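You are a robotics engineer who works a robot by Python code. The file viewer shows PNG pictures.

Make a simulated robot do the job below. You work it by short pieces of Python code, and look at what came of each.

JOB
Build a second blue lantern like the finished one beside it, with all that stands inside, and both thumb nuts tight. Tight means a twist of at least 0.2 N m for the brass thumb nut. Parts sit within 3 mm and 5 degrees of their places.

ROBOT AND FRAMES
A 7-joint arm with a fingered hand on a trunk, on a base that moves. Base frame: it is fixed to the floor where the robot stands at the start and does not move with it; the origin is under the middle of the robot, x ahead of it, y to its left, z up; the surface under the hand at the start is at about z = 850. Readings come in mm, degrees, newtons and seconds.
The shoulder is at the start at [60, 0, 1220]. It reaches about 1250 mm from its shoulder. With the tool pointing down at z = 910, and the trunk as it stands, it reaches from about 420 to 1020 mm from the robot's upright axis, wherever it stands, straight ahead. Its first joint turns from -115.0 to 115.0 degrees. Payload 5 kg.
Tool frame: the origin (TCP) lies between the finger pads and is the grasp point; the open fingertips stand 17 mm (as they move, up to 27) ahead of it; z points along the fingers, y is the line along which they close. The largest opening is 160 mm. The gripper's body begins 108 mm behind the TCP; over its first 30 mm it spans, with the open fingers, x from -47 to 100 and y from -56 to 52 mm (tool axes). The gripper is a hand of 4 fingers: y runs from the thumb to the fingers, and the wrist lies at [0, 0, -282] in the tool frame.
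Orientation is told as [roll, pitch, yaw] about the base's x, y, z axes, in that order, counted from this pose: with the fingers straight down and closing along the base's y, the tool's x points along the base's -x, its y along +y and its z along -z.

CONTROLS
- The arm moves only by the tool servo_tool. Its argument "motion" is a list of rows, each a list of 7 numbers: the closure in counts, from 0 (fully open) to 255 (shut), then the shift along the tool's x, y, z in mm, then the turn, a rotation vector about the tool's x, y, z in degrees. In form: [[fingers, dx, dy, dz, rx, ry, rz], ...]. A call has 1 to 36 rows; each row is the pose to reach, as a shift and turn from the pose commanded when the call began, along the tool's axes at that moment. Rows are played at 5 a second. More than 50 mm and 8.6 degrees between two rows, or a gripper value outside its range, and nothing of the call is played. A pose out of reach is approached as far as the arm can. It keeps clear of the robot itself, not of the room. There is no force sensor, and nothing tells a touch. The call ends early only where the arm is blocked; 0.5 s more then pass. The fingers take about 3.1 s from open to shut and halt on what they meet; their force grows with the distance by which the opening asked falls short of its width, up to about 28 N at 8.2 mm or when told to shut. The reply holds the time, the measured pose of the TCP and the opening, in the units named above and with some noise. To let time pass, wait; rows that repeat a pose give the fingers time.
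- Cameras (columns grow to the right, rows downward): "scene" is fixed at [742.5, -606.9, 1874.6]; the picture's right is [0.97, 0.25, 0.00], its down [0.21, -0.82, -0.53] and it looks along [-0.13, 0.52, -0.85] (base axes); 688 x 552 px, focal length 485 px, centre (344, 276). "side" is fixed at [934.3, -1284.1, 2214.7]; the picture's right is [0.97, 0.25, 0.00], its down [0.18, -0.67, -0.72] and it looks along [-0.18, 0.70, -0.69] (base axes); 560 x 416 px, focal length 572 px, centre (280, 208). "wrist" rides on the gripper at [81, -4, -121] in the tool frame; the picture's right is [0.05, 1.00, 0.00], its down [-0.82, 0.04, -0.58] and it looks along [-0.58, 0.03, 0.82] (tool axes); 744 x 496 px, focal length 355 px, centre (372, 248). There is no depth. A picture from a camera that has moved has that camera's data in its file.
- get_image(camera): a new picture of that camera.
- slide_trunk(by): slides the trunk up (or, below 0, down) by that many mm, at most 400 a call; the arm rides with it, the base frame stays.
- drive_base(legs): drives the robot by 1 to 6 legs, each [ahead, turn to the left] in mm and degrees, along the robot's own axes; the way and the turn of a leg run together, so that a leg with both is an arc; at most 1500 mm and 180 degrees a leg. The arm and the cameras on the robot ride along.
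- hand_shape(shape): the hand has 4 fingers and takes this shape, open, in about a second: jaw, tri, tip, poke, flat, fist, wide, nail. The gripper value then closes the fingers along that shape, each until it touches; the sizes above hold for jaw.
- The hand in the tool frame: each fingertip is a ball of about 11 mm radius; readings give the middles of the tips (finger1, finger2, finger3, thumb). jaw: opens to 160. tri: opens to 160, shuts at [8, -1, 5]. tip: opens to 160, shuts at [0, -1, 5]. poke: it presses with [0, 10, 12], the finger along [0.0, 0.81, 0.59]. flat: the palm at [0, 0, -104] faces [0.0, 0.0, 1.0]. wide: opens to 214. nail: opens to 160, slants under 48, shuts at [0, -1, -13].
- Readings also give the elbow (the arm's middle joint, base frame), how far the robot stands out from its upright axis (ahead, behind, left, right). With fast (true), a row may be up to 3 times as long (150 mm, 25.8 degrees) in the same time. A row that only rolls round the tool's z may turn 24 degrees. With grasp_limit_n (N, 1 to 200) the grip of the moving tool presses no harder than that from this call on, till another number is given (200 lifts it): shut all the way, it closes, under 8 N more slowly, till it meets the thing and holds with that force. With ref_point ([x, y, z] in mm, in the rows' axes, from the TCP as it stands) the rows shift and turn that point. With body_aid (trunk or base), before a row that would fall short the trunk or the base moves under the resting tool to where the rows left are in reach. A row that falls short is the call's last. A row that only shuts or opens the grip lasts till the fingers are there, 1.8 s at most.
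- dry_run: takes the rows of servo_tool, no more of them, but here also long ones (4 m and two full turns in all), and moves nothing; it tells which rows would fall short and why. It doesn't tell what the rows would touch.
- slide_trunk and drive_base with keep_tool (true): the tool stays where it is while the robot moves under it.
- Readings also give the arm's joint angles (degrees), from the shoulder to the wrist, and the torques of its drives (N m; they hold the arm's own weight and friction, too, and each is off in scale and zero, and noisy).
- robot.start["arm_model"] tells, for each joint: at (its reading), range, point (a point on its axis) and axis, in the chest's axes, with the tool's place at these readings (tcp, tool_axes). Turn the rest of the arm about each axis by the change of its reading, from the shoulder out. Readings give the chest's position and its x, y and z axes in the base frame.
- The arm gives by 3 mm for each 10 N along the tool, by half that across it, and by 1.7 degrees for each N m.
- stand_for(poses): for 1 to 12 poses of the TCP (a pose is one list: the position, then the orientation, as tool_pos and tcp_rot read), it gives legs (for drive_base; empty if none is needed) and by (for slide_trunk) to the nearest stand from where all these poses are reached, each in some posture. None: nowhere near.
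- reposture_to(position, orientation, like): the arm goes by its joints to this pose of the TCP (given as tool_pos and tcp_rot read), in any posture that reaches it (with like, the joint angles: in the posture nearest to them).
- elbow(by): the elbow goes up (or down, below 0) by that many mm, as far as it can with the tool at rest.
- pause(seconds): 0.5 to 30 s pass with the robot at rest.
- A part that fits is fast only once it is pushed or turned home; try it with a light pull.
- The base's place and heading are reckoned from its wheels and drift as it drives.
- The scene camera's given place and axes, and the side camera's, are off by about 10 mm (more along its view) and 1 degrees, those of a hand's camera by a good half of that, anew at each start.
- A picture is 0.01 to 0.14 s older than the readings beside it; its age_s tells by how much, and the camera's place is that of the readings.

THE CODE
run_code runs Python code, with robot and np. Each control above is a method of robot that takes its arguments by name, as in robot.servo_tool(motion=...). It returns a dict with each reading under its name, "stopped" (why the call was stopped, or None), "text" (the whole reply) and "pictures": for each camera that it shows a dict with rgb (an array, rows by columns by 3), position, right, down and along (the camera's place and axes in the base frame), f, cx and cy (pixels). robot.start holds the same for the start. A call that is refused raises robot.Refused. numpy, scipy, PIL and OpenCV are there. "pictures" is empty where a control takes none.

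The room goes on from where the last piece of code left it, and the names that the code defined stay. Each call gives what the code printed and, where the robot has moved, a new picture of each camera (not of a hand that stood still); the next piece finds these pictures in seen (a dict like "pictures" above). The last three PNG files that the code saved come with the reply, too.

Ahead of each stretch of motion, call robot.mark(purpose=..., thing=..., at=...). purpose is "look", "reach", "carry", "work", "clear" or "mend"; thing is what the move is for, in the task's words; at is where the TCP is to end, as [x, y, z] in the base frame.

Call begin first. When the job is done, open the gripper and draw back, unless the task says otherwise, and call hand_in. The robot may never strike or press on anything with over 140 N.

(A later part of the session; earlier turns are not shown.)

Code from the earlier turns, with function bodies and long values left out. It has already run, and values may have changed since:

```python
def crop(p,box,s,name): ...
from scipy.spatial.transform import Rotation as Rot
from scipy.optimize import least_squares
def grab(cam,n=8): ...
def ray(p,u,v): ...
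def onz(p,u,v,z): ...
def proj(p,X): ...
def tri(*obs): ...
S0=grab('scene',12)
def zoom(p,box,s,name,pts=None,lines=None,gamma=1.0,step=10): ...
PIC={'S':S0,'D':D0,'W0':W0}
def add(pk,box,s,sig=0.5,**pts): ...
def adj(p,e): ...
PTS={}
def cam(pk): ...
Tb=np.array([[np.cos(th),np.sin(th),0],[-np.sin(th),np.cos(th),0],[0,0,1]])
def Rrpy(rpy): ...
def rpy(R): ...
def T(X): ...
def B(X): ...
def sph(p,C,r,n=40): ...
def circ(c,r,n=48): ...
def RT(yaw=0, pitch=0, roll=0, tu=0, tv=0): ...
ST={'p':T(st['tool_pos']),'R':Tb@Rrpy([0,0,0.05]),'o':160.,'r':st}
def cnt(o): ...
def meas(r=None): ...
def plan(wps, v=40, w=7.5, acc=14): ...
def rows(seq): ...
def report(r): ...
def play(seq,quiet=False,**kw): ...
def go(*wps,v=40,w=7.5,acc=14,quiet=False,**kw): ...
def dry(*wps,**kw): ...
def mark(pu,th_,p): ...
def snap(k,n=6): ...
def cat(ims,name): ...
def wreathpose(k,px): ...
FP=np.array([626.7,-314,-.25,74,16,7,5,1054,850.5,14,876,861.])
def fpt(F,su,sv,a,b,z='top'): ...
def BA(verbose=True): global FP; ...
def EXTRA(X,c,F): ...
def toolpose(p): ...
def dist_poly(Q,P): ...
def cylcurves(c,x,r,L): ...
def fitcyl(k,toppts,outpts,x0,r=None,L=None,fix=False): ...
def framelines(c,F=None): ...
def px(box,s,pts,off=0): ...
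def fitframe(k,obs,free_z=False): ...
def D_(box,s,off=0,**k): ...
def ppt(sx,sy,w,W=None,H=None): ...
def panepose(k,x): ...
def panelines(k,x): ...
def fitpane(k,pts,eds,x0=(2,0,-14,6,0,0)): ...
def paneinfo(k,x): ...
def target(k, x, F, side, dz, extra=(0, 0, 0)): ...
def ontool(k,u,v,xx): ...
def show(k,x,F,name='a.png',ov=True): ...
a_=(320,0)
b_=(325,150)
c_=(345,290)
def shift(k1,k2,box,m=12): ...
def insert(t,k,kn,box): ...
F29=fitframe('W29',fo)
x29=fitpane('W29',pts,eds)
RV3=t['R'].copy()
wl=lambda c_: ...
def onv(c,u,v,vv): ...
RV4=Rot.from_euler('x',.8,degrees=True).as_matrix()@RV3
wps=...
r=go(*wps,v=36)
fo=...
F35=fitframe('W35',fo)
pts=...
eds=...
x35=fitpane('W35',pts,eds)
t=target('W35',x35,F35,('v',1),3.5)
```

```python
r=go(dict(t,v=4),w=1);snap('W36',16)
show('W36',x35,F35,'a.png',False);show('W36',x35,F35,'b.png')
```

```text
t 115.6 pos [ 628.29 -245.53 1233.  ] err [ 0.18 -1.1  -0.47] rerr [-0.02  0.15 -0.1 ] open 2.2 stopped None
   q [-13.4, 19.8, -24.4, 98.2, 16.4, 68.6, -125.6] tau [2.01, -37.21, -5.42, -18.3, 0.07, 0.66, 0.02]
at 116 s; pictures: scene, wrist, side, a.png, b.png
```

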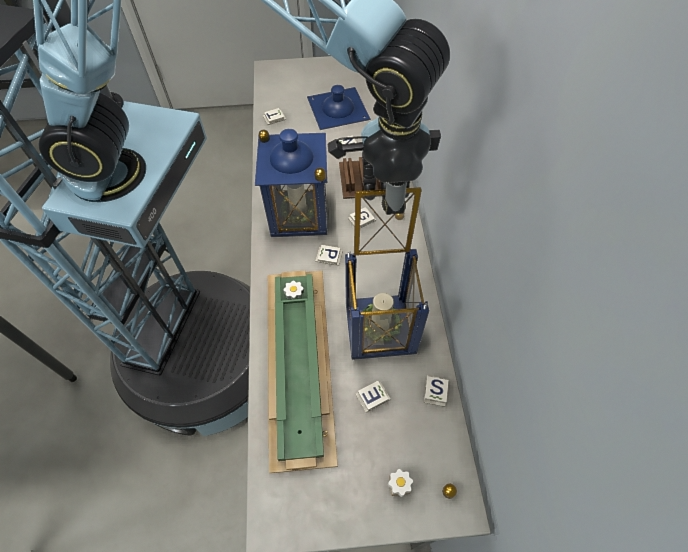

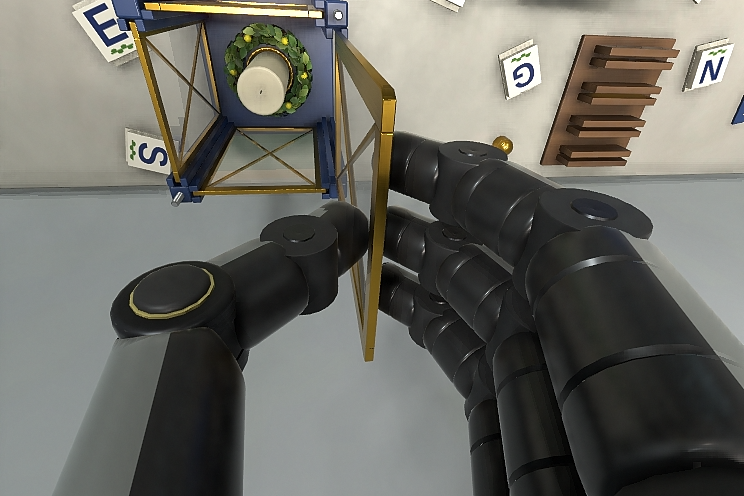

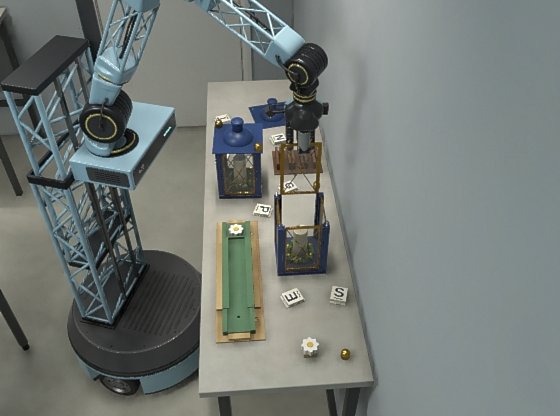

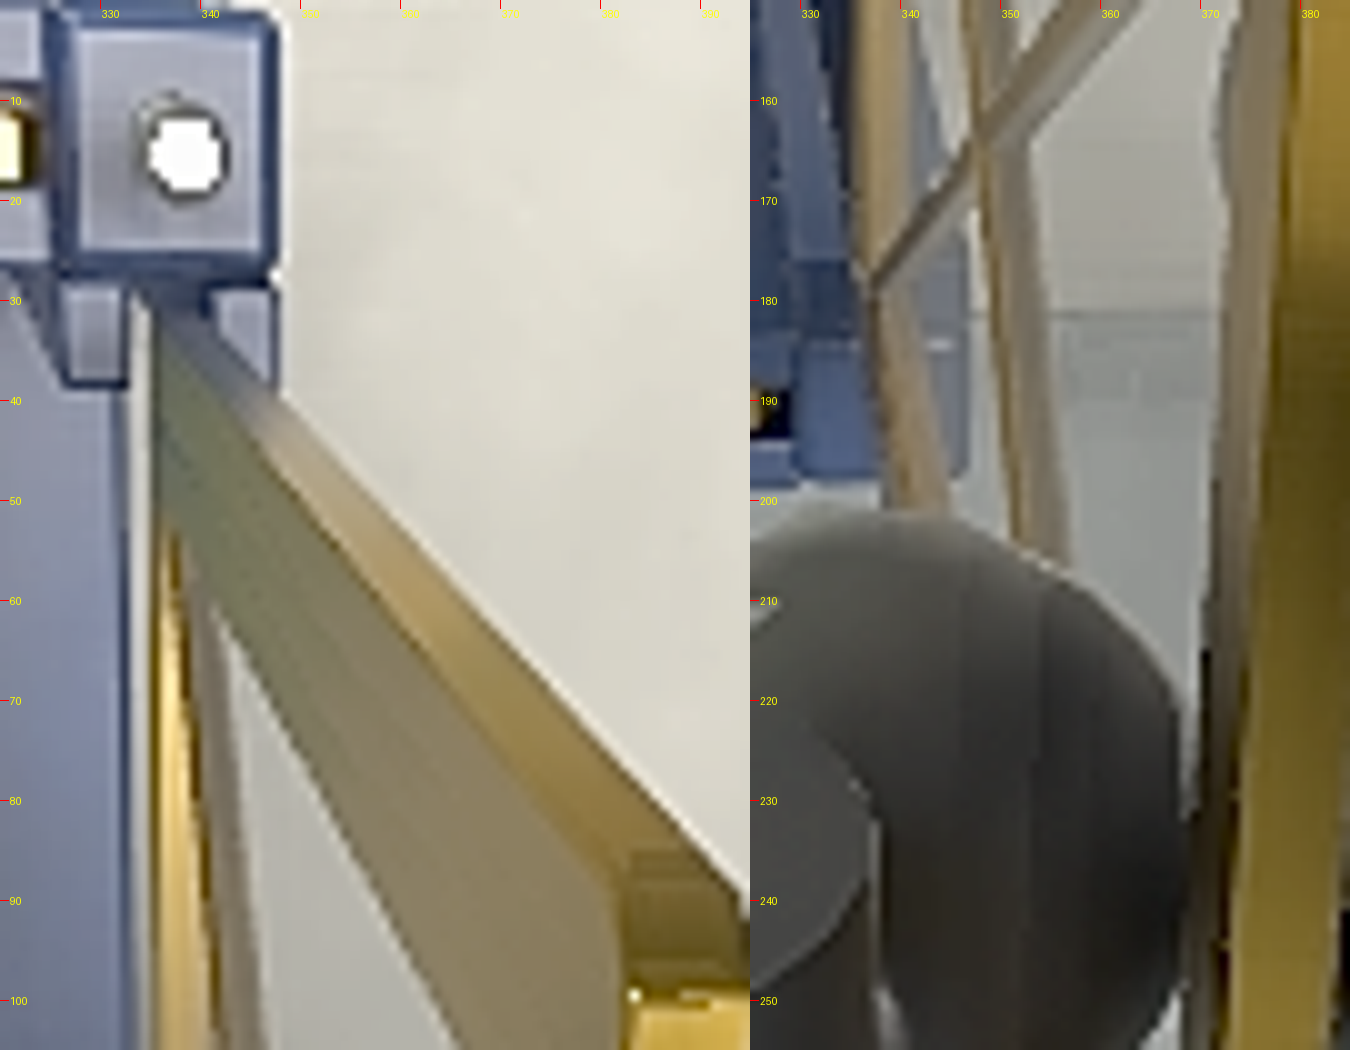

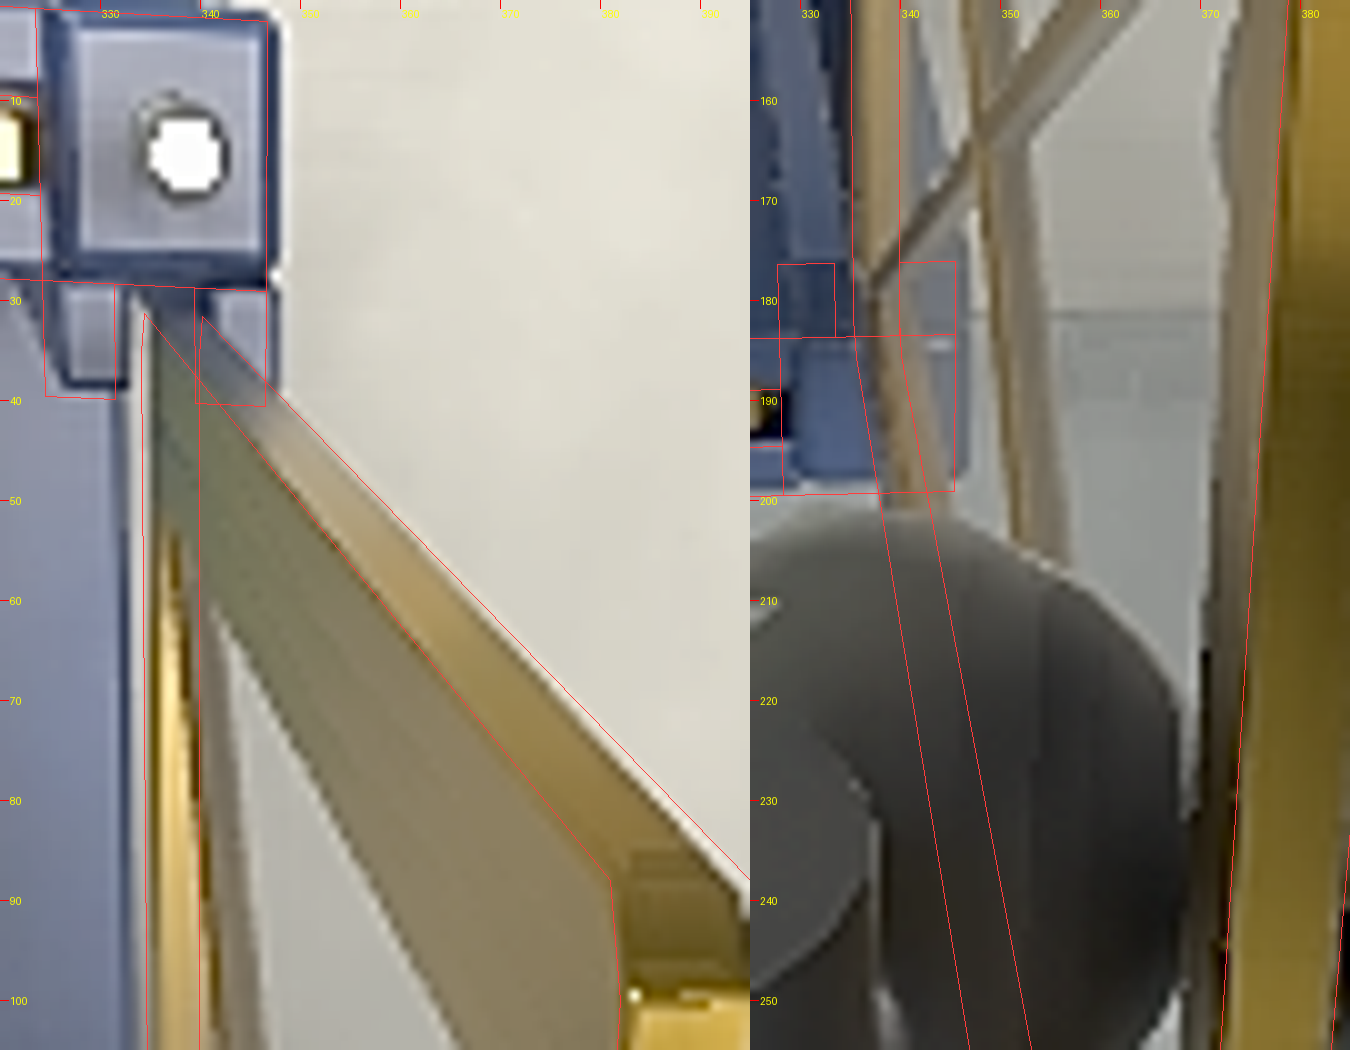

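```python
t=dict(p=ST['p']+[-1.0,-.1,-1.5],R=Rot.from_euler('z',.25,degrees=True).as_matrix()@ST['R'])
ok=insert(t,'W36','W37',(378,88,400,140))
if ok:
    r=go(dict(p=np.r_[t['p'][:2],1053],v=26),dict(p=np.r_[t['p'][:2],1040],v=6));snap('W38',6);print(r['fingertips'],shift('W36','W38',(382,112,394,140)))
    cat([zoom(PIC['W38'],(320,0,460,160),5,None,gamma=.7),zoom(PIC['W38'],(320,280,430,440),5,None,gamma=.7)],'a.png')
else: show('W37',x35,F35,'a.png')
```

```text
t 117.2 pos [ 627.19 -245.68 1207.7 ] err [ 0.07 -1.14 -0.27] rerr [0.08 0.05 0.05] open 2.2 stopped None
   q [-12.8, 20.8, -23.7, 100.0, 16.9, 65.9, -126.9] tau [0.95, -39.25, -5.89, -18.21, -0.12, 0.76, 0.1]
shift (np.int64(0), np.int64(0), 0.9833370447158813) ez -0.2730254423884162 [[29.4, 8.6, 4.5], [-1.0, 8.3, 6.0], [-30.6, 7.9, 6.5], [0.3, -12.4, 2.5]]
t 119.5 pos [ 626.59 -245.26 1040.7 ] err [-0.53 -0.73  0.7 ] rerr [0.08 0.05 0.05] open 2.3 stopped None
   q [-10.0, 31.5, -20.5, 107.7, 24.0, 49.0, -134.3] tau [0.2, -43.76, -5.61, -16.42, -0.07, 0.6, 0.05]
[[29.4, 8.6, 4.5], [0.6, 8.9, 4.7], [-30.6, 7.9, 6.5], [0.3, -12.4, 2.5]] (np.int64(0), np.int64(0), 0.9684092998504639)
at 119 s; pictures: scene, wrist, side, a.png
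```

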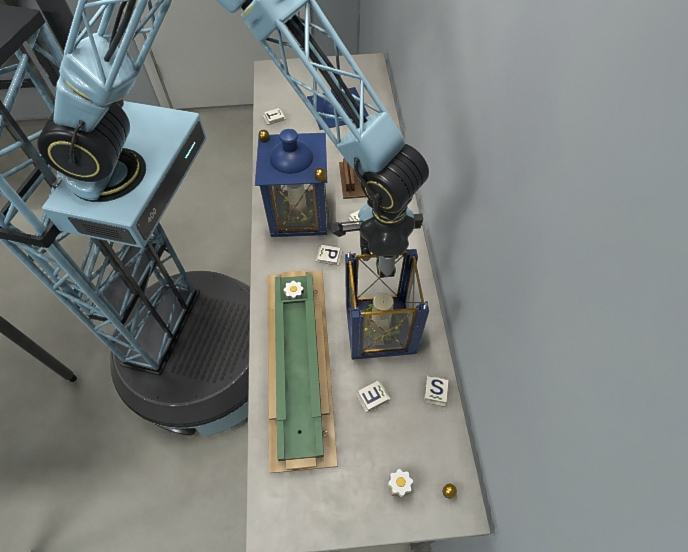

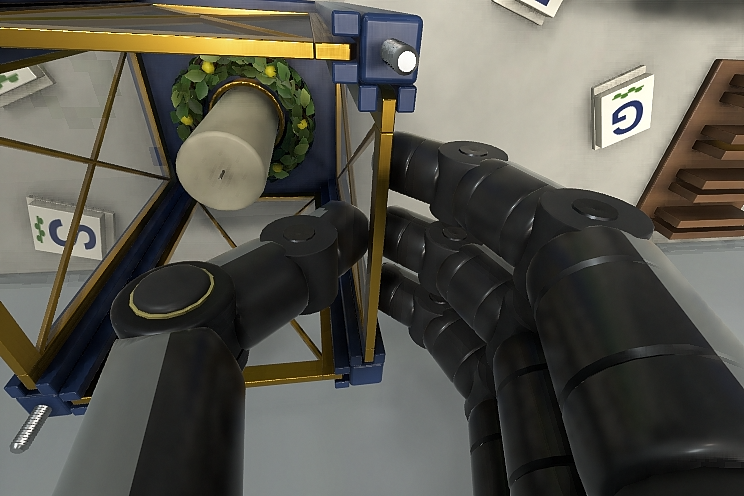

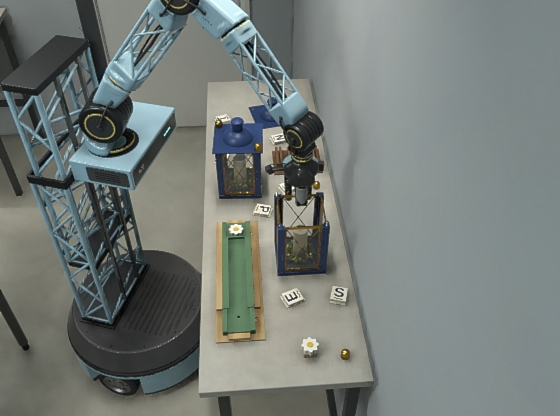

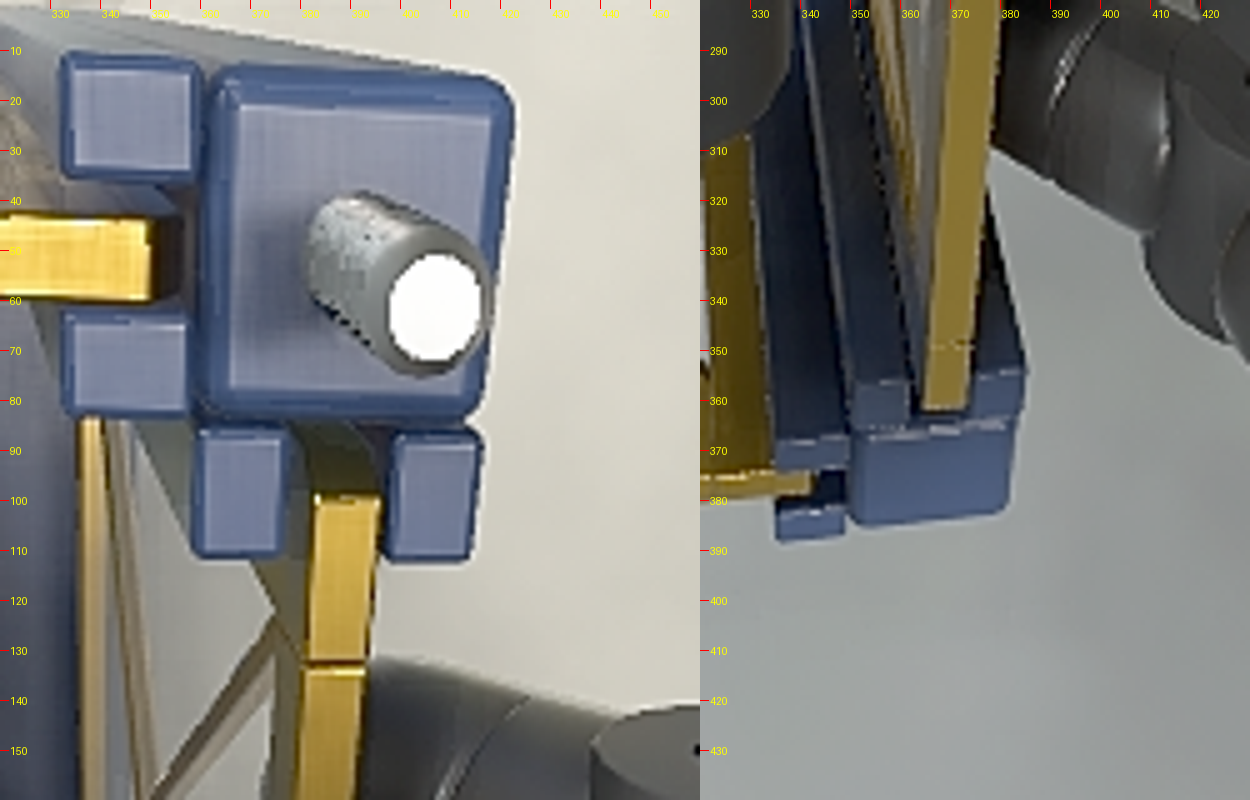

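```python
A,Bc,C=[T(PTS[n]) for n in('rA','rB','rC')];rc=(A+C)/2;ry=np.degrees(np.arctan2(*(Bc-A)[1::-1]));print(rc,ry,np.linalg.norm(Bc-A),np.linalg.norm(Bc-C))
mark('clear','pane',[627,-248,1100])
r=play([(ST['p'],ST['R'],16)]);snap('W39',6)
mark('reach','roof',[rc[0],rc[1],903])
wps=[dict(p=[627,-248,1065],v=18),dict(p=[627,-240,1115],r=25),dict(p=[615,250,1105],r=100,R=RT(ry),o=46),dict(p=[rc[0],rc[1],1020],r=45),dict(p=[rc[0],rc[1],955])]
dry(*wps);r=go(*wps);snap('W40',12);print(r['fingertips'])
zoom(PIC['W39'],(320,0,460,160),4,'a.png',gamma=.7)
c=cam('W40');zoom(PIC['W40'],(190,0,600,300),3,'b.png',gamma=.6,step=20,pts=proj(c,[PTS[n] for n in['rA','rB','rC']]))
```

```text
[595.27 477.06 852.27] 11.183268381307464 164.3925302936149 166.46102389978455
t 120.8 pos [ 626.59 -245.26 1038.6 ] err [-0.53 -0.73 -1.4 ] rerr [-0.02  0.15  0.05] open 17.8 stopped None
   q [-9.9, 31.5, -20.5, 107.6, 23.9, 49.0, -134.3] tau [1.39, -41.94, -6.43, -15.85, -0.18, 0.68, 0.07]
25 every row is in reach
fingertips at the last pose, as now bent (base frame): [[372.0, 645.0, 949.0], [399.0, 660.0, 949.0], [424.0, 675.0, 949.0], [418.0, 626.0, 951.0]]
t 126.3 pos [595.3  475.39 954.9 ] err [ 0.03 -1.68 -0.1 ] rerr [-0.14  0.18 -0.18] open 45.7 stopped None
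   q [-69.1, 45.6, -10.9, 91.5, 11.3, 44.1, -66.8] tau [1.27, -51.3, -4.87, -15.63, -0.13, 0.38, 0.12]
[[30.9, 34.0, 5.8], [-0.5, 33.7, 5.7], [-29.8, 33.6, 6.1], [-0.3, -35.3, 3.8]]
at 126 s; pictures: scene, wrist, side, a.png, b.png
```

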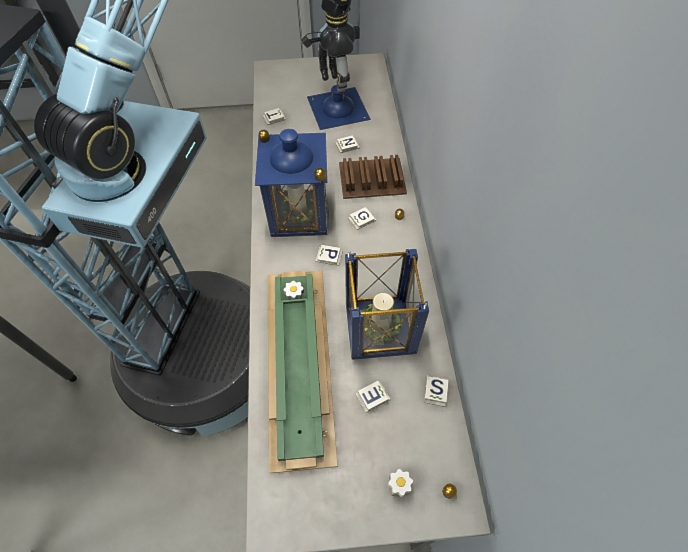

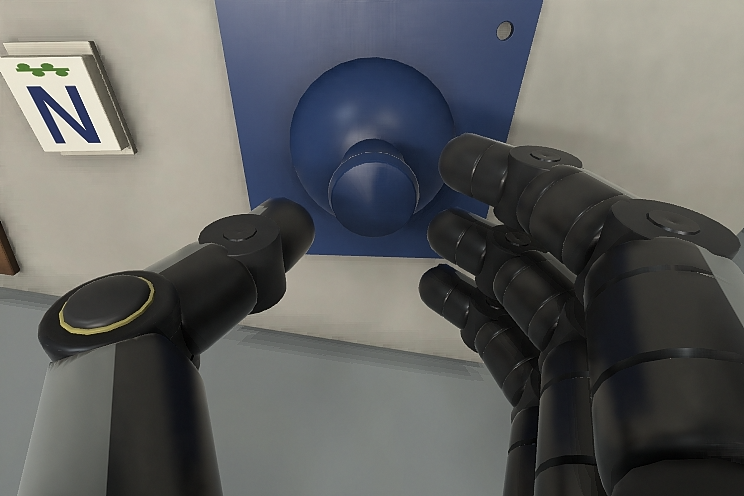

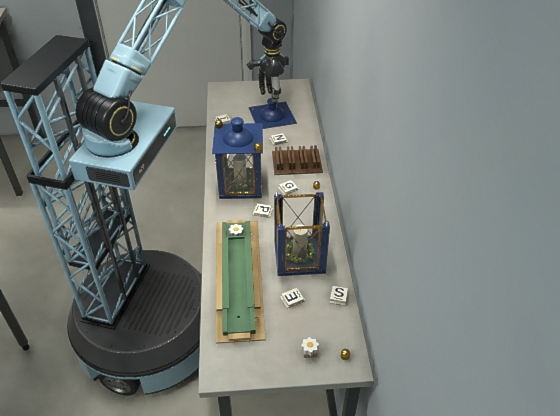

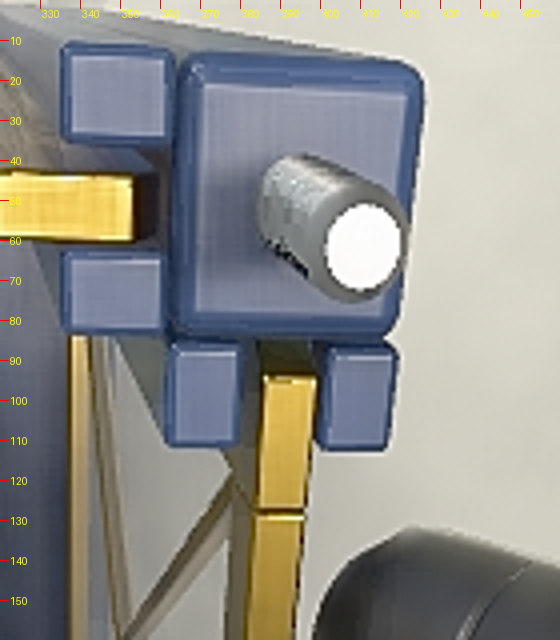

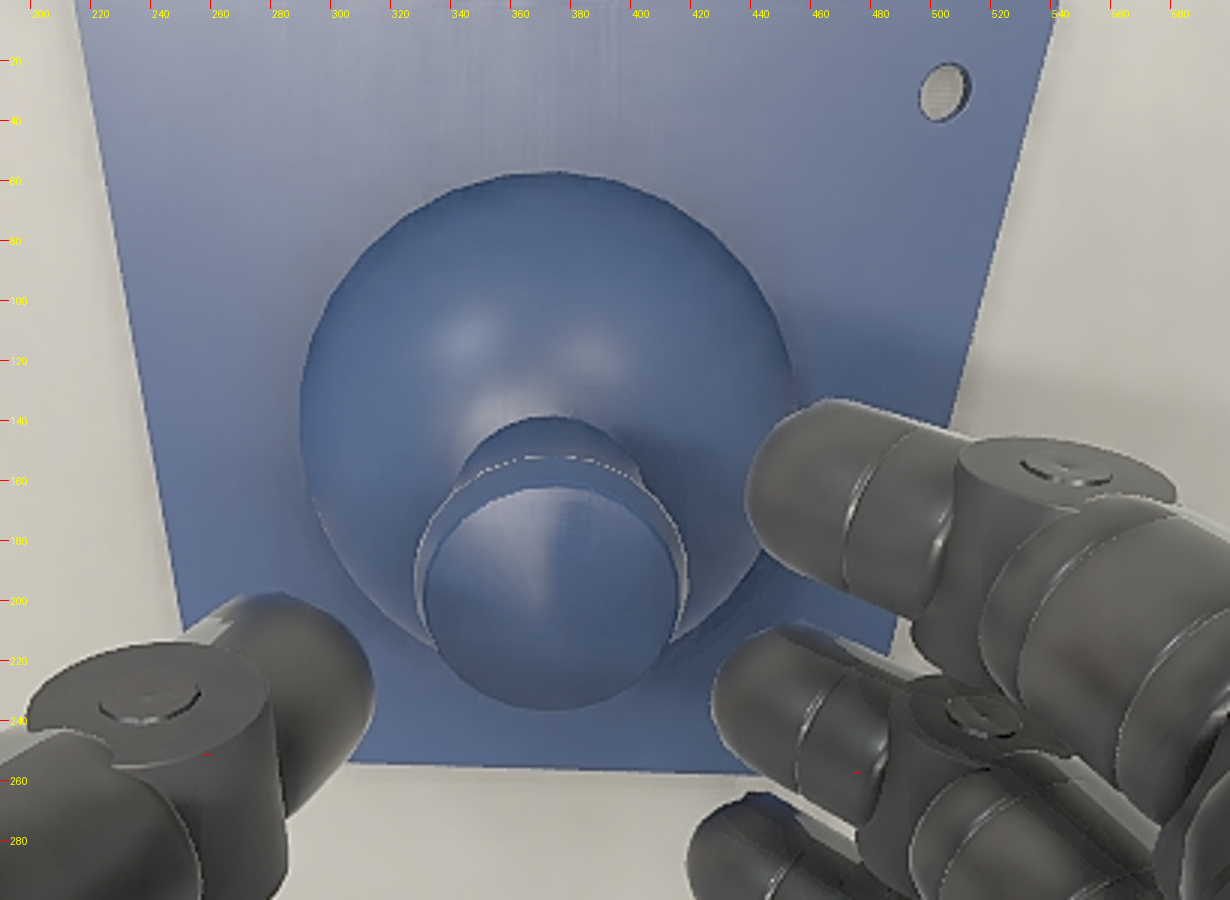

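```python
from scipy.ndimage import map_coordinates,gaussian_filter1d
def edgepts(img,a,b,n=12,w=5):
    g=img.astype(float).mean(2) if img.ndim==3 else img;a=np.array(a,float);b=np.array(b,float);d=(b-a)/np.linalg.norm(b-a);nn=np.array([-d[1],d[0]]);s=np.arange(-w,w+.01,.1);out=[]
    for t_ in np.linspace(0,1,n):
        q=a+(b-a)*t_;pr=np.mean([map_coordinates(g,(q+d*k+s[:,None]*nn-.5)[:,::-1].T,order=1,mode='nearest') for k in(-1.5,-.5,.5,1.5)],0)
        gr=np.abs(gaussian_filter1d(pr,6,order=1));out.append(q+nn*s[gr.argmax()])
    return np.array(out)
im=PIC['W40']['rgb'];c=cam('W40')
EL=edgepts(im,(217,5),(250,200));ER=edgepts(im,(541.5,5),(508,135));EF=edgepts(im,(312,254.3),(425,257.5));ER2=edgepts(im,(488.5,208),(487,215),2)
RH=82.3
def roofpose(k,x):
    return x[:3],Rot.from_euler('xyz',x[3:6],degrees=True).as_matrix()
def roofres(c,x,E,hole,RH_,HO):
    o,Rr=x[:3],Rot.from_euler('xyz',x[3:6],degrees=True).as_matrix();P=lambda q:proj(c,B(o+Rr@np.array(q,float)));r=[]
    ed={'L':((-1,-1),(1,-1)),'R':((-1,1),(1,1)),'F':((1,-1),(1,1)),'N':((-1,-1),(-1,1))}
    for e,Q in E.items():
        a,b=[P([s[0]*RH_,s[1]*RH_,0]) for s in ed[e]];n=np.array([a[1]-b[1],b[0]-a[0]]);n/=np.linalg.norm(n);r+=list((Q-a)@n/.3)
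    if hole is not None:r+=list((P([-HO,HO,0])-hole)/.3)
    return np.array(r)
hole=px((190,0),3,(945,92.5))[0]
s=least_squares(lambda y:np.r_[roofres(c,y,dict(L=EL,R=ER,F=EF),hole,y[6],66.85),y[3:5]/.1,(y[2]-853.6)/3],[595,477,853.6,0,0,11,82.3],loss='soft_l1');print(s.x,np.abs(s.fun).max());xr=s.x
s=least_squares(lambda y:np.r_[roofres(c,y,dict(L=EL,R=ER,F=EF),hole,y[6],y[7]),y[3:5]/.1,(y[2]-853.6)/.1],[595,477,853.6,0,0,11,82.3,66.85],loss='soft_l1');print(s.x,np.abs(s.fun).max())
print('hole',[T(onz(c,190+x/3,y/3,xr[2])) for x,y in[(919,96),(971,88),(951,62),(938,123)]])
for nm,pts in dict(cap_top=[(424,600),(552,486),(679,600),(552,711)],cap_wide=[(414,578),(552,456),(689,578)],neck=[(460,475),(552,415),(642,478)]).items():
    Q=px((190,0),3,pts);s=least_squares(lambda y:[np.linalg.norm(T(onz(c,*q,y[0]))[:2]-xr[:2])-y[1] for q in Q],[910,17]);print(nm,s.x,s.fun)
print(toolpose(PIC['W40'])[0])
```

```text
[594.71 476.69 854.6   -0.    -0.05  11.16  82.85] 0.730290513742126
[595.05 476.78 853.6   -0.    -0.05  11.16  83.23  67.16] 0.7328532162039124
hole [array([517.7 , 525.01, 854.6 ]), array([514.45, 533.38, 854.6 ]), array([511.74, 528.24, 854.6 ]), array([520.71, 530.08, 854.6 ])]
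cap_top [924.69  19.63] [ 0.38 -0.17 -0.07 -0.14]
cap_wide [919.08  21.92] [ 0.16 -0.01 -0.15]
neck [887.01  17.75] [-0.02  0.    0.02]
[595.68 476.03 955.2 ]
at 126 s; pictures: none, as the robot has not moved
```

```python
RH=82.85
r=go(dict(p=[594.7,478,948],o=58,v=8),dict(p=[594.7,478,906],o=54,v=20))
r=play([(ST['p'],ST['R'],22)]);print(r['fingertips']);snap('W41',8)
zoom(PIC['W41'],(150,0,650,330),2,'a.png',gamma=.6,step=20)
```

```text
t 127.8 pos [595.57 476.78 905.2 ] err [ 0.87 -1.22 -0.8 ] rerr [-0.23  0.16 -0.18] open 54.8 stopped None
   q [-68.2, 49.4, -9.6, 91.3, 11.3, 40.4, -66.8] tau [1.47, -53.15, -4.91, -15.15, -0.32, 0.33, 0.11]
t 129.1 pos [595.86 477.   905.3 ] err [ 1.16 -1.   -0.7 ] rerr [ 0.18  0.14 -0.18] open 26.9 stopped None
   q [-68.0, 49.4, -9.4, 91.4, 11.5, 40.1, -67.0] tau [0.74, -53.13, -3.22, -14.58, -0.21, 0.26, 0.05]
[[30.7, 12.2, 1.9], [0.1, 31.6, 6.3], [-30.4, 13.5, 2.0], [0.3, -22.1, 2.3]]
at 129 s; pictures: scene, wrist, side, a.png
```

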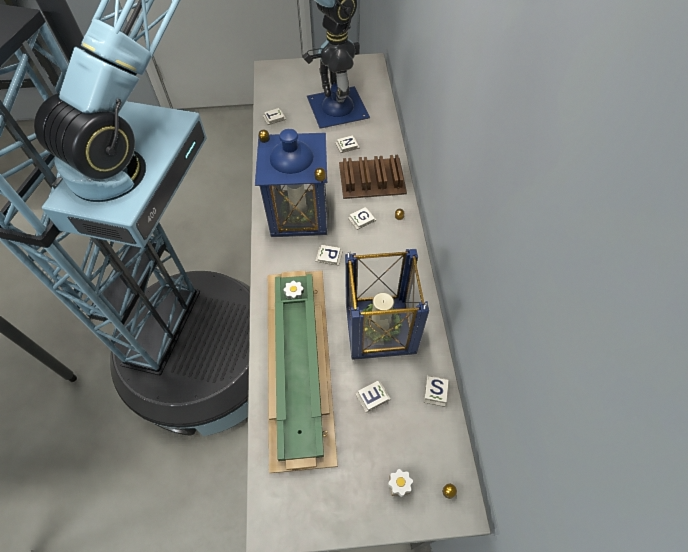

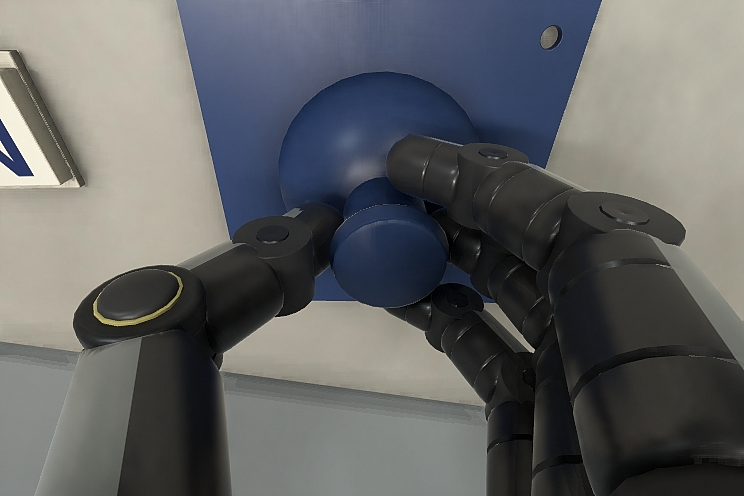

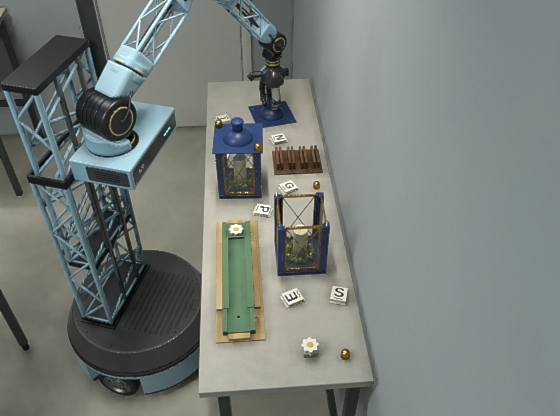

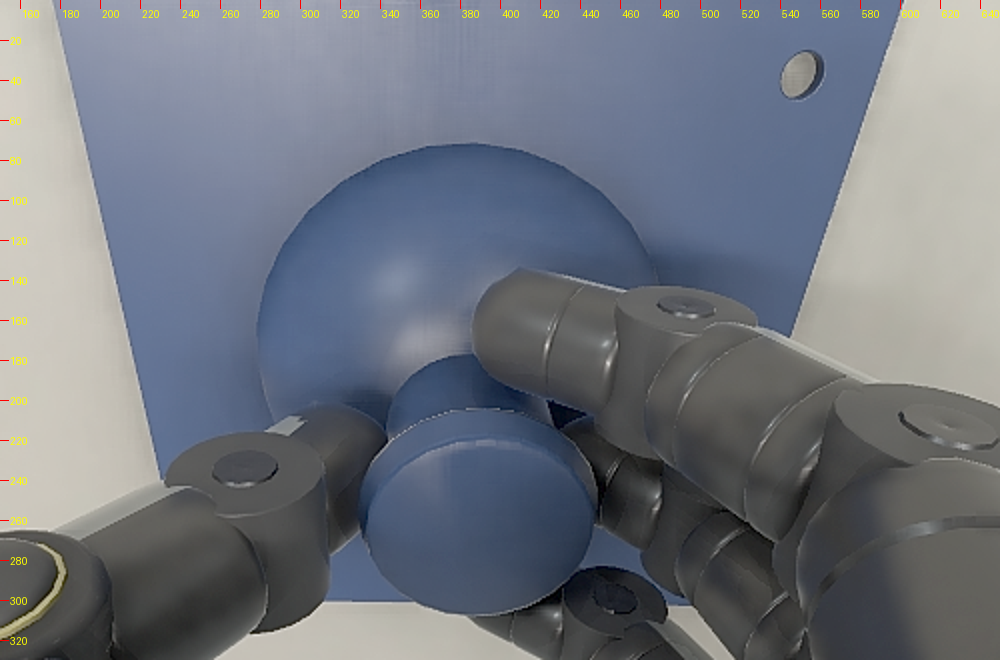

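```python
mark('carry','roof',[626.6,-318.5,1111])
r=go(dict(p=[594.7,478,942],v=12));print(r['fingertips']);snap('W42',12)
def fitroof(k,x0,hole0=None,z=None):
    im=PIC[k]['rgb'];c=cam(k);x=np.array(x0,float)
    for it,w in enumerate((9,4,3)):
        o,Rr=x[:3],Rot.from_euler('xyz',x[3:6],degrees=True).as_matrix();P=lambda q:proj(c,B(o+Rr@np.array(q,float)))
        def seg(a,b,r0,r1,ax):
            a,b=P(a),P(b);return [a+(b-a)*(r_-a[ax])/(b[ax]-a[ax]) for r_ in(r0,r1)]
        E=dict(L=edgepts(im,*seg([-RH,-RH,0],[RH,-RH,0],5,225,1),16,w),R=edgepts(im,*seg([-RH,RH,0],[RH,RH,0],5,155,1),14,w),F=np.r_[edgepts(im,*seg([RH,-RH,0],[RH,RH,0],320,350,0),6,w)])
        s=least_squares(lambda y:roofres(c,y,E,hole0,RH,66.85),x,loss='soft_l1');x=s.x
    sd=np.sqrt(np.diag(np.linalg.pinv(s.jac.T@s.jac)));print(k,'roof',x,'sd',sd,'max',np.abs(s.fun).max(),'rel',x[:3]-toolpose(PIC[k])[0]);return x,E
def rooflines(k,x):
    c=cam(k);o,Rr=x[:3],Rot.from_euler('xyz',x[3:6],degrees=True).as_matrix();t_=np.linspace(0,2*np.pi,30);ring=np.c_[np.cos(t_),np.sin(t_),0*t_]
    sq=np.array([[-1,-1,0],[1,-1,0],[1,1,0],[-1,1,0],[-1,-1,0]])*RH
    return [proj(c,(q@Rr.T+o)@Tb) for q in(sq,ring*4.5+[-66.85,66.85,0],ring*4.5+[66.85,-66.85,0],ring*22+[0,0,64.5],ring*19.6+[0,0,70.1])]
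x41,_=fitroof('W41',[594,481,854.6,0,0,11.2],px((150,0),2,(802,75))[0])
x42,E=fitroof('W42',x41+[0,0,36,0,0,0])
zoom(PIC['W42'],(150,0,650,330),3,'a.png',gamma=.6,step=20,lines=rooflines('W42',x42),pts=np.vstack(list(E.values())))
```

```text
t 130.4 pos [594.63 477.73 942.1 ] err [-0.07 -0.27  0.1 ] rerr [ 0.1   0.02 -0.08] open 23.0 stopped None
   q [-68.4, 46.5, -9.7, 91.5, 10.4, 42.9, -66.1] tau [1.44, -53.61, -5.91, -16.46, -0.24, 0.49, 0.04]
[[29.6, 16.9, 4.6], [0.1, 29.5, 8.7], [-30.4, 18.4, 5.3], [-0.1, -25.3, 4.4]]
W41 roof [592.47 480.54 855.73  -0.67   0.02  11.32] sd [0.12 0.23 0.06 0.37 0.1  0.06] max 0.518725173654957 rel [ -2.32   4.5  -50.75]
W42 roof [593.6  478.11 887.37  -0.11   0.26  11.49] sd [0.7  0.61 0.17 1.04 0.14 0.07] max 0.38506051614625497 rel [ -1.12   1.2  -53.71]
at 130 s; pictures: scene, wrist, side, a.png
```

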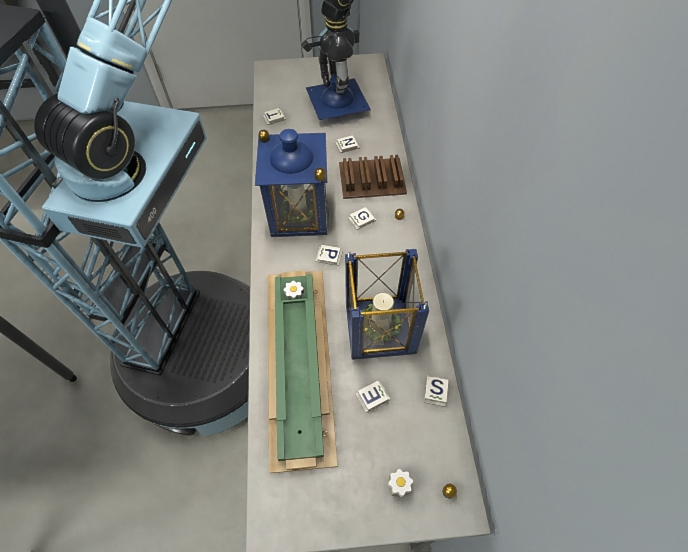

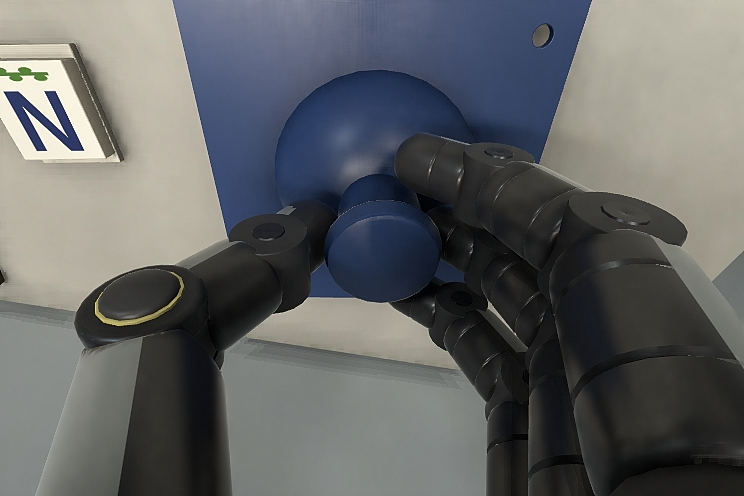

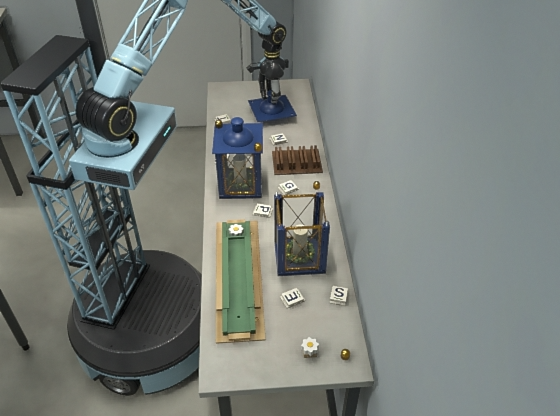

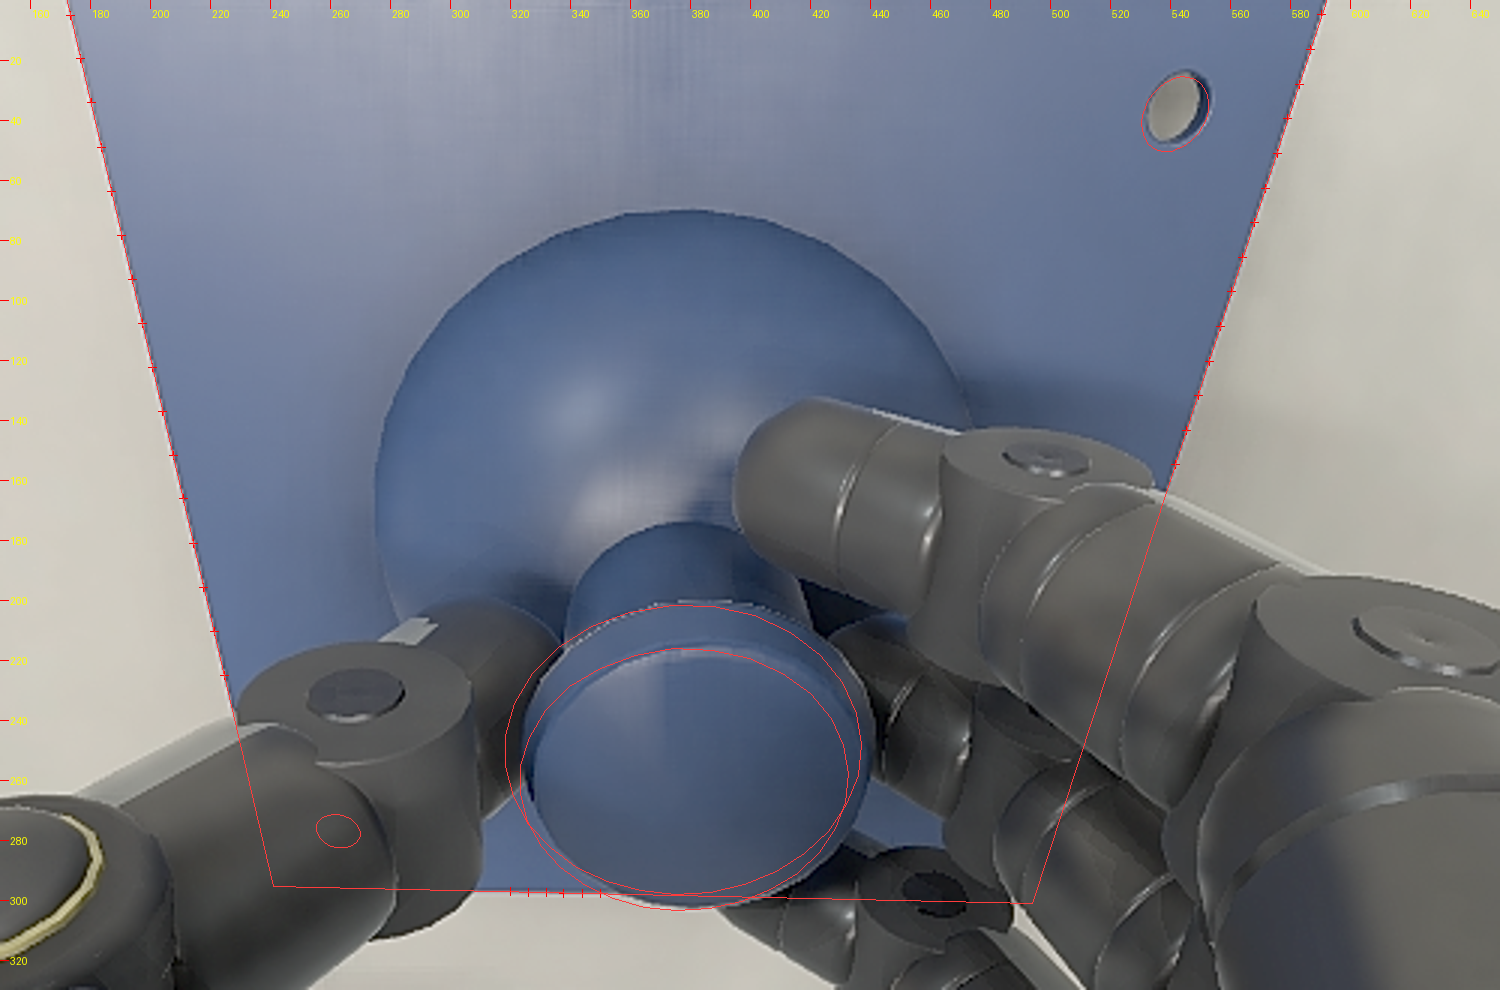

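```python
def fitroof2(k,x0,hole,cap,RC=22):
    x,E=fitroof(k,x0,hole);c=cam(k)
    def f(y):
        L=rooflines(k,y);return np.r_[roofres(c,y,E,hole,RH,66.85),dist_poly(cap,L[3])/.5]
    s=least_squares(f,x,loss='soft_l1');sd=np.sqrt(np.diag(np.linalg.pinv(s.jac.T@s.jac)));print(k,'roof2',s.x,'sd',sd,s.fun[-2-len(cap):],'rel',s.x[:3]-toolpose(PIC[k])[0]);return s.x
x42=fitroof2('W42',x42,px((150,0),3,(1179,107))[0],px((150,0),3,[(521,745),(876,745),(700,600)]))
zoom(PIC['W42'],(150,0,650,330),3,'a.png',gamma=.6,step=20,lines=rooflines('W42',x42))
def rooftarget(k,x,cen,yaw,ztop):
    p,R=toolpose(PIC[k]);pc,Rc=PIC[k]['cmd'];Rr=Rot.from_euler('xyz',x[3:6],degrees=True).as_matrix()
    dR=Rot.from_euler('z',yaw,degrees=True).as_matrix()@Rr.T;pn=np.r_[cen,ztop]-dR@(x[:3]-p)
    return pn,dR@Rc,pn+pc-p
print(rooftarget('W42',x42,[626.6,-314.2],-.25,1080))
S43=grab('scene',12);d=np.clip(128+2*(S43['rgb'].astype(int)-S0['rgb']),0,255).astype(np.uint8);zoom(d,(330,230,450,370),7,'b.png')
```

```text
W42 roof [592.61 478.78 887.62  -1.32   0.17  11.51] sd [0.12 0.23 0.07 0.37 0.1  0.06] max 0.976485839297595 rel [ -2.11   1.88 -53.45]
W42 roof2 [592.67 478.67 887.61  -1.13   0.16  11.52] sd [0.09 0.06 0.06 0.09 0.06 0.05] [-0.41  0.46 -0.31 -0.6  -0.29] rel [ -2.06   1.77 -53.46]
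(array([ 628.1 , -317.41, 1133.41]), array([[-1.  ,  0.01,  0.  ],
       [ 0.01,  1.  ,  0.02],
       [-0.  ,  0.02, -1.  ]]), array([ 628.08, -316.31, 1134.34]))
at 130 s; pictures: a.png, b.png
```

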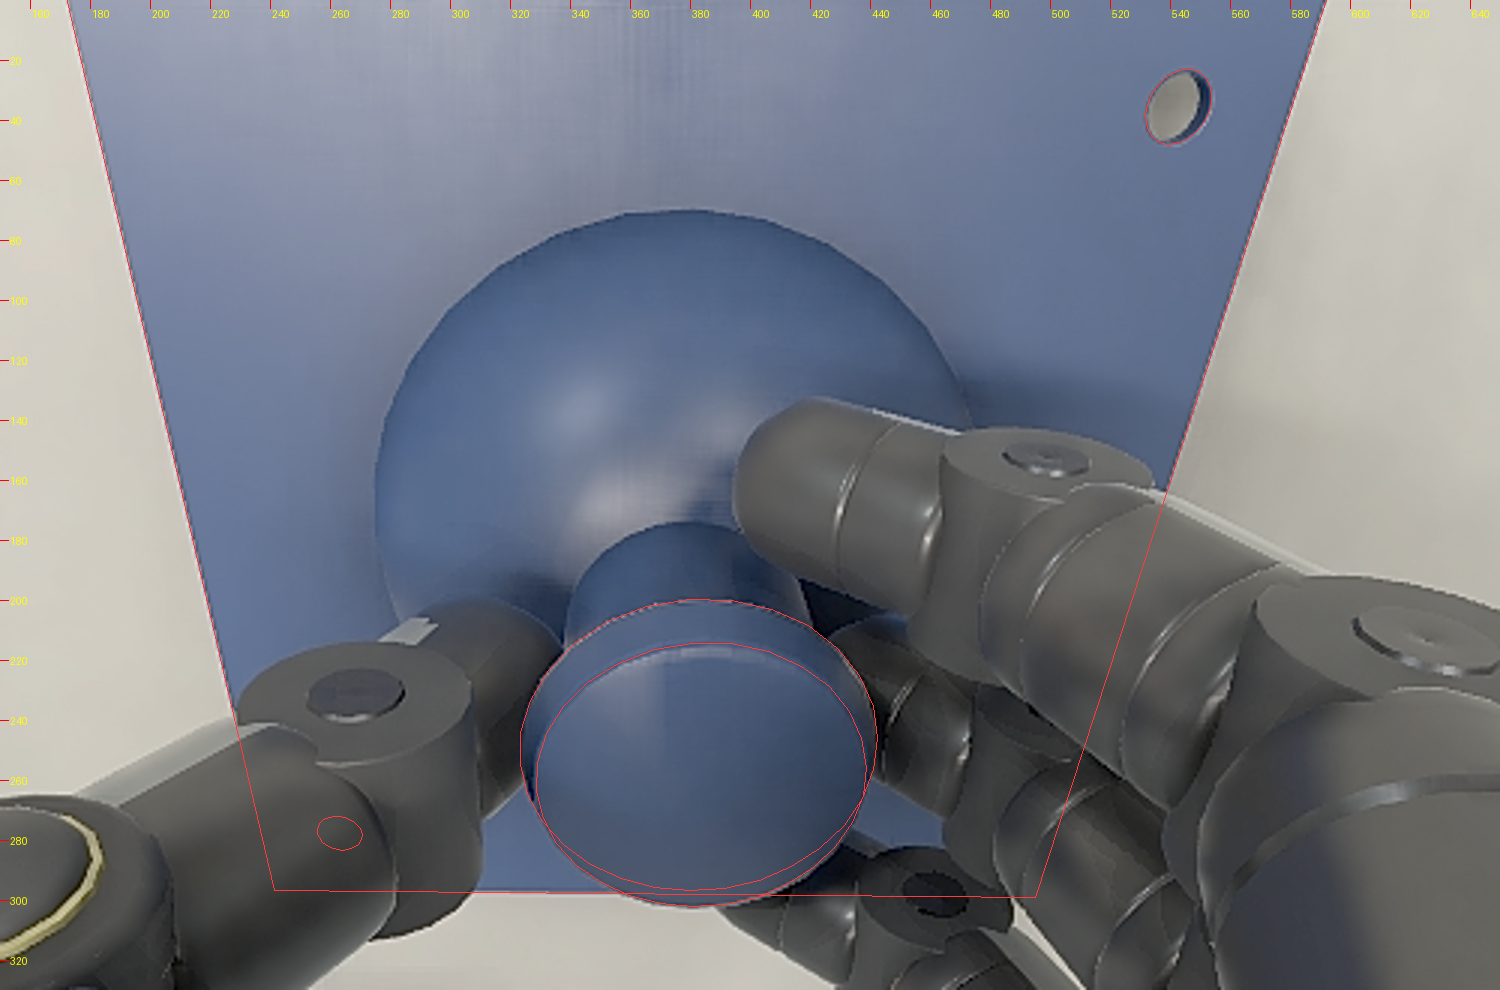

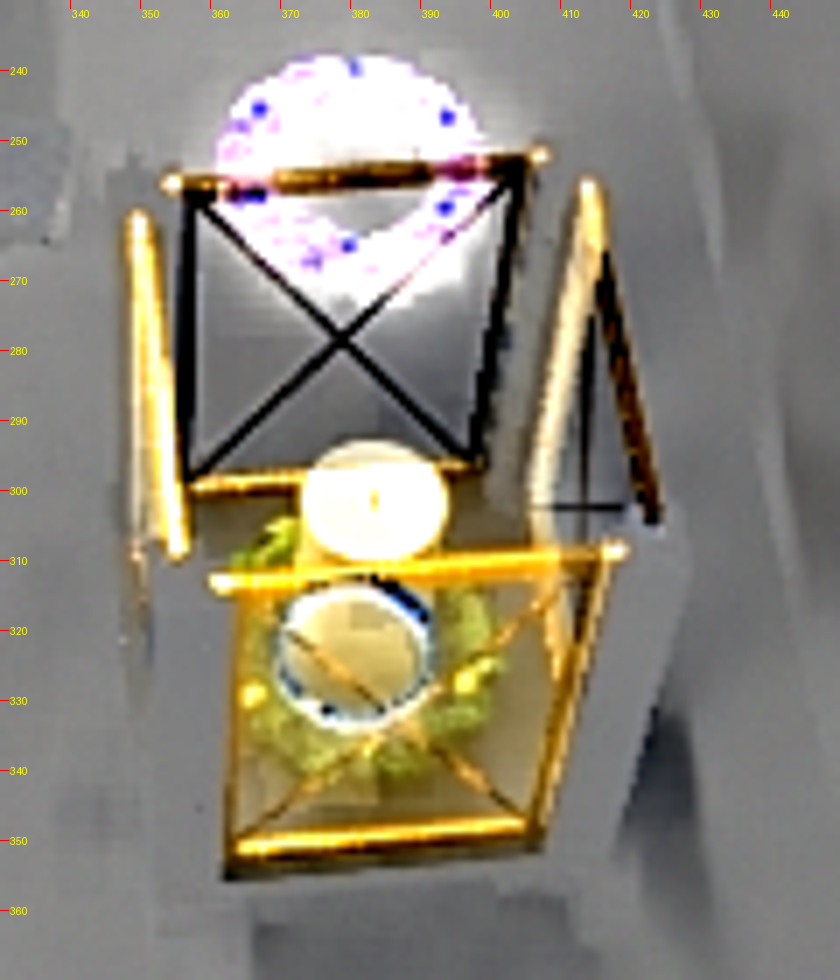

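```python
pn,RR,pc=rooftarget('W42',x42,[626.6,-314.2],-.25,1080)
wps=[dict(p=[602,465,1060],r=60),dict(p=[635,290,1175],r=80,R=RR),dict(p=[628.3,-316.4,1168],r=22),dict(p=[628.3,-316.4,1134],v=12)]
dry(*wps,v=36,acc=11);r=go(*wps,v=36,acc=11);print(r['fingertips']);snap('W43',16)
x0=np.r_[toolpose(PIC['W43'])[0]+[-1.5,3.2,-53.4],0,0,-.25]
x43,E=fitroof('W43',x0)
c=cam('W43');stud=lambda su,sv,F=None:[proj(c,circ(fpt(FP if F is None else F,su,sv,'m','m',z),r_)) for z,r_ in(('stud',2.3),('top',3))]
zoom(PIC['W43'],(510,5,580,70),14,'a.png',gamma=.8)
zoom(PIC['W43'],(150,0,650,330),3,'b.png',gamma=.6,step=20,lines=rooflines('W43',x43)+stud(-1,1))
```

```text
32 every row is in reach
fingertips at the last pose, as now bent (base frame): [[663.0, -89.0, 1129.0], [688.0, -68.0, 1126.0], [720.0, -69.0, 1129.0], [705.0, -119.0, 1129.0]]
t 137.3 pos [ 627.04 -317.97 1133.  ] err [-1.26 -1.57 -1.  ] rerr [ 0.07  0.05 -0.01] open 24.4 stopped None
   q [-12.6, 27.3, -28.3, 101.5, 16.5, 55.6, -131.0] tau [-0.18, -41.94, -6.5, -17.77, -0.24, 0.46, 0.0]
[[29.2, 18.5, 6.2], [-0.1, 28.5, 7.6], [-30.4, 18.4, 5.3], [-0.2, -26.0, 4.6]]
W43 roof [ 641.4  -320.62 1074.82   -3.5     7.4    -2.8 ] sd [1.38 0.71 0.76 0.92 0.39 0.18] max 10.480887923643078 rel [ 14.24  -0.55 -59.36]
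at 137 s; pictures: scene, wrist, side, a.png, b.png
```

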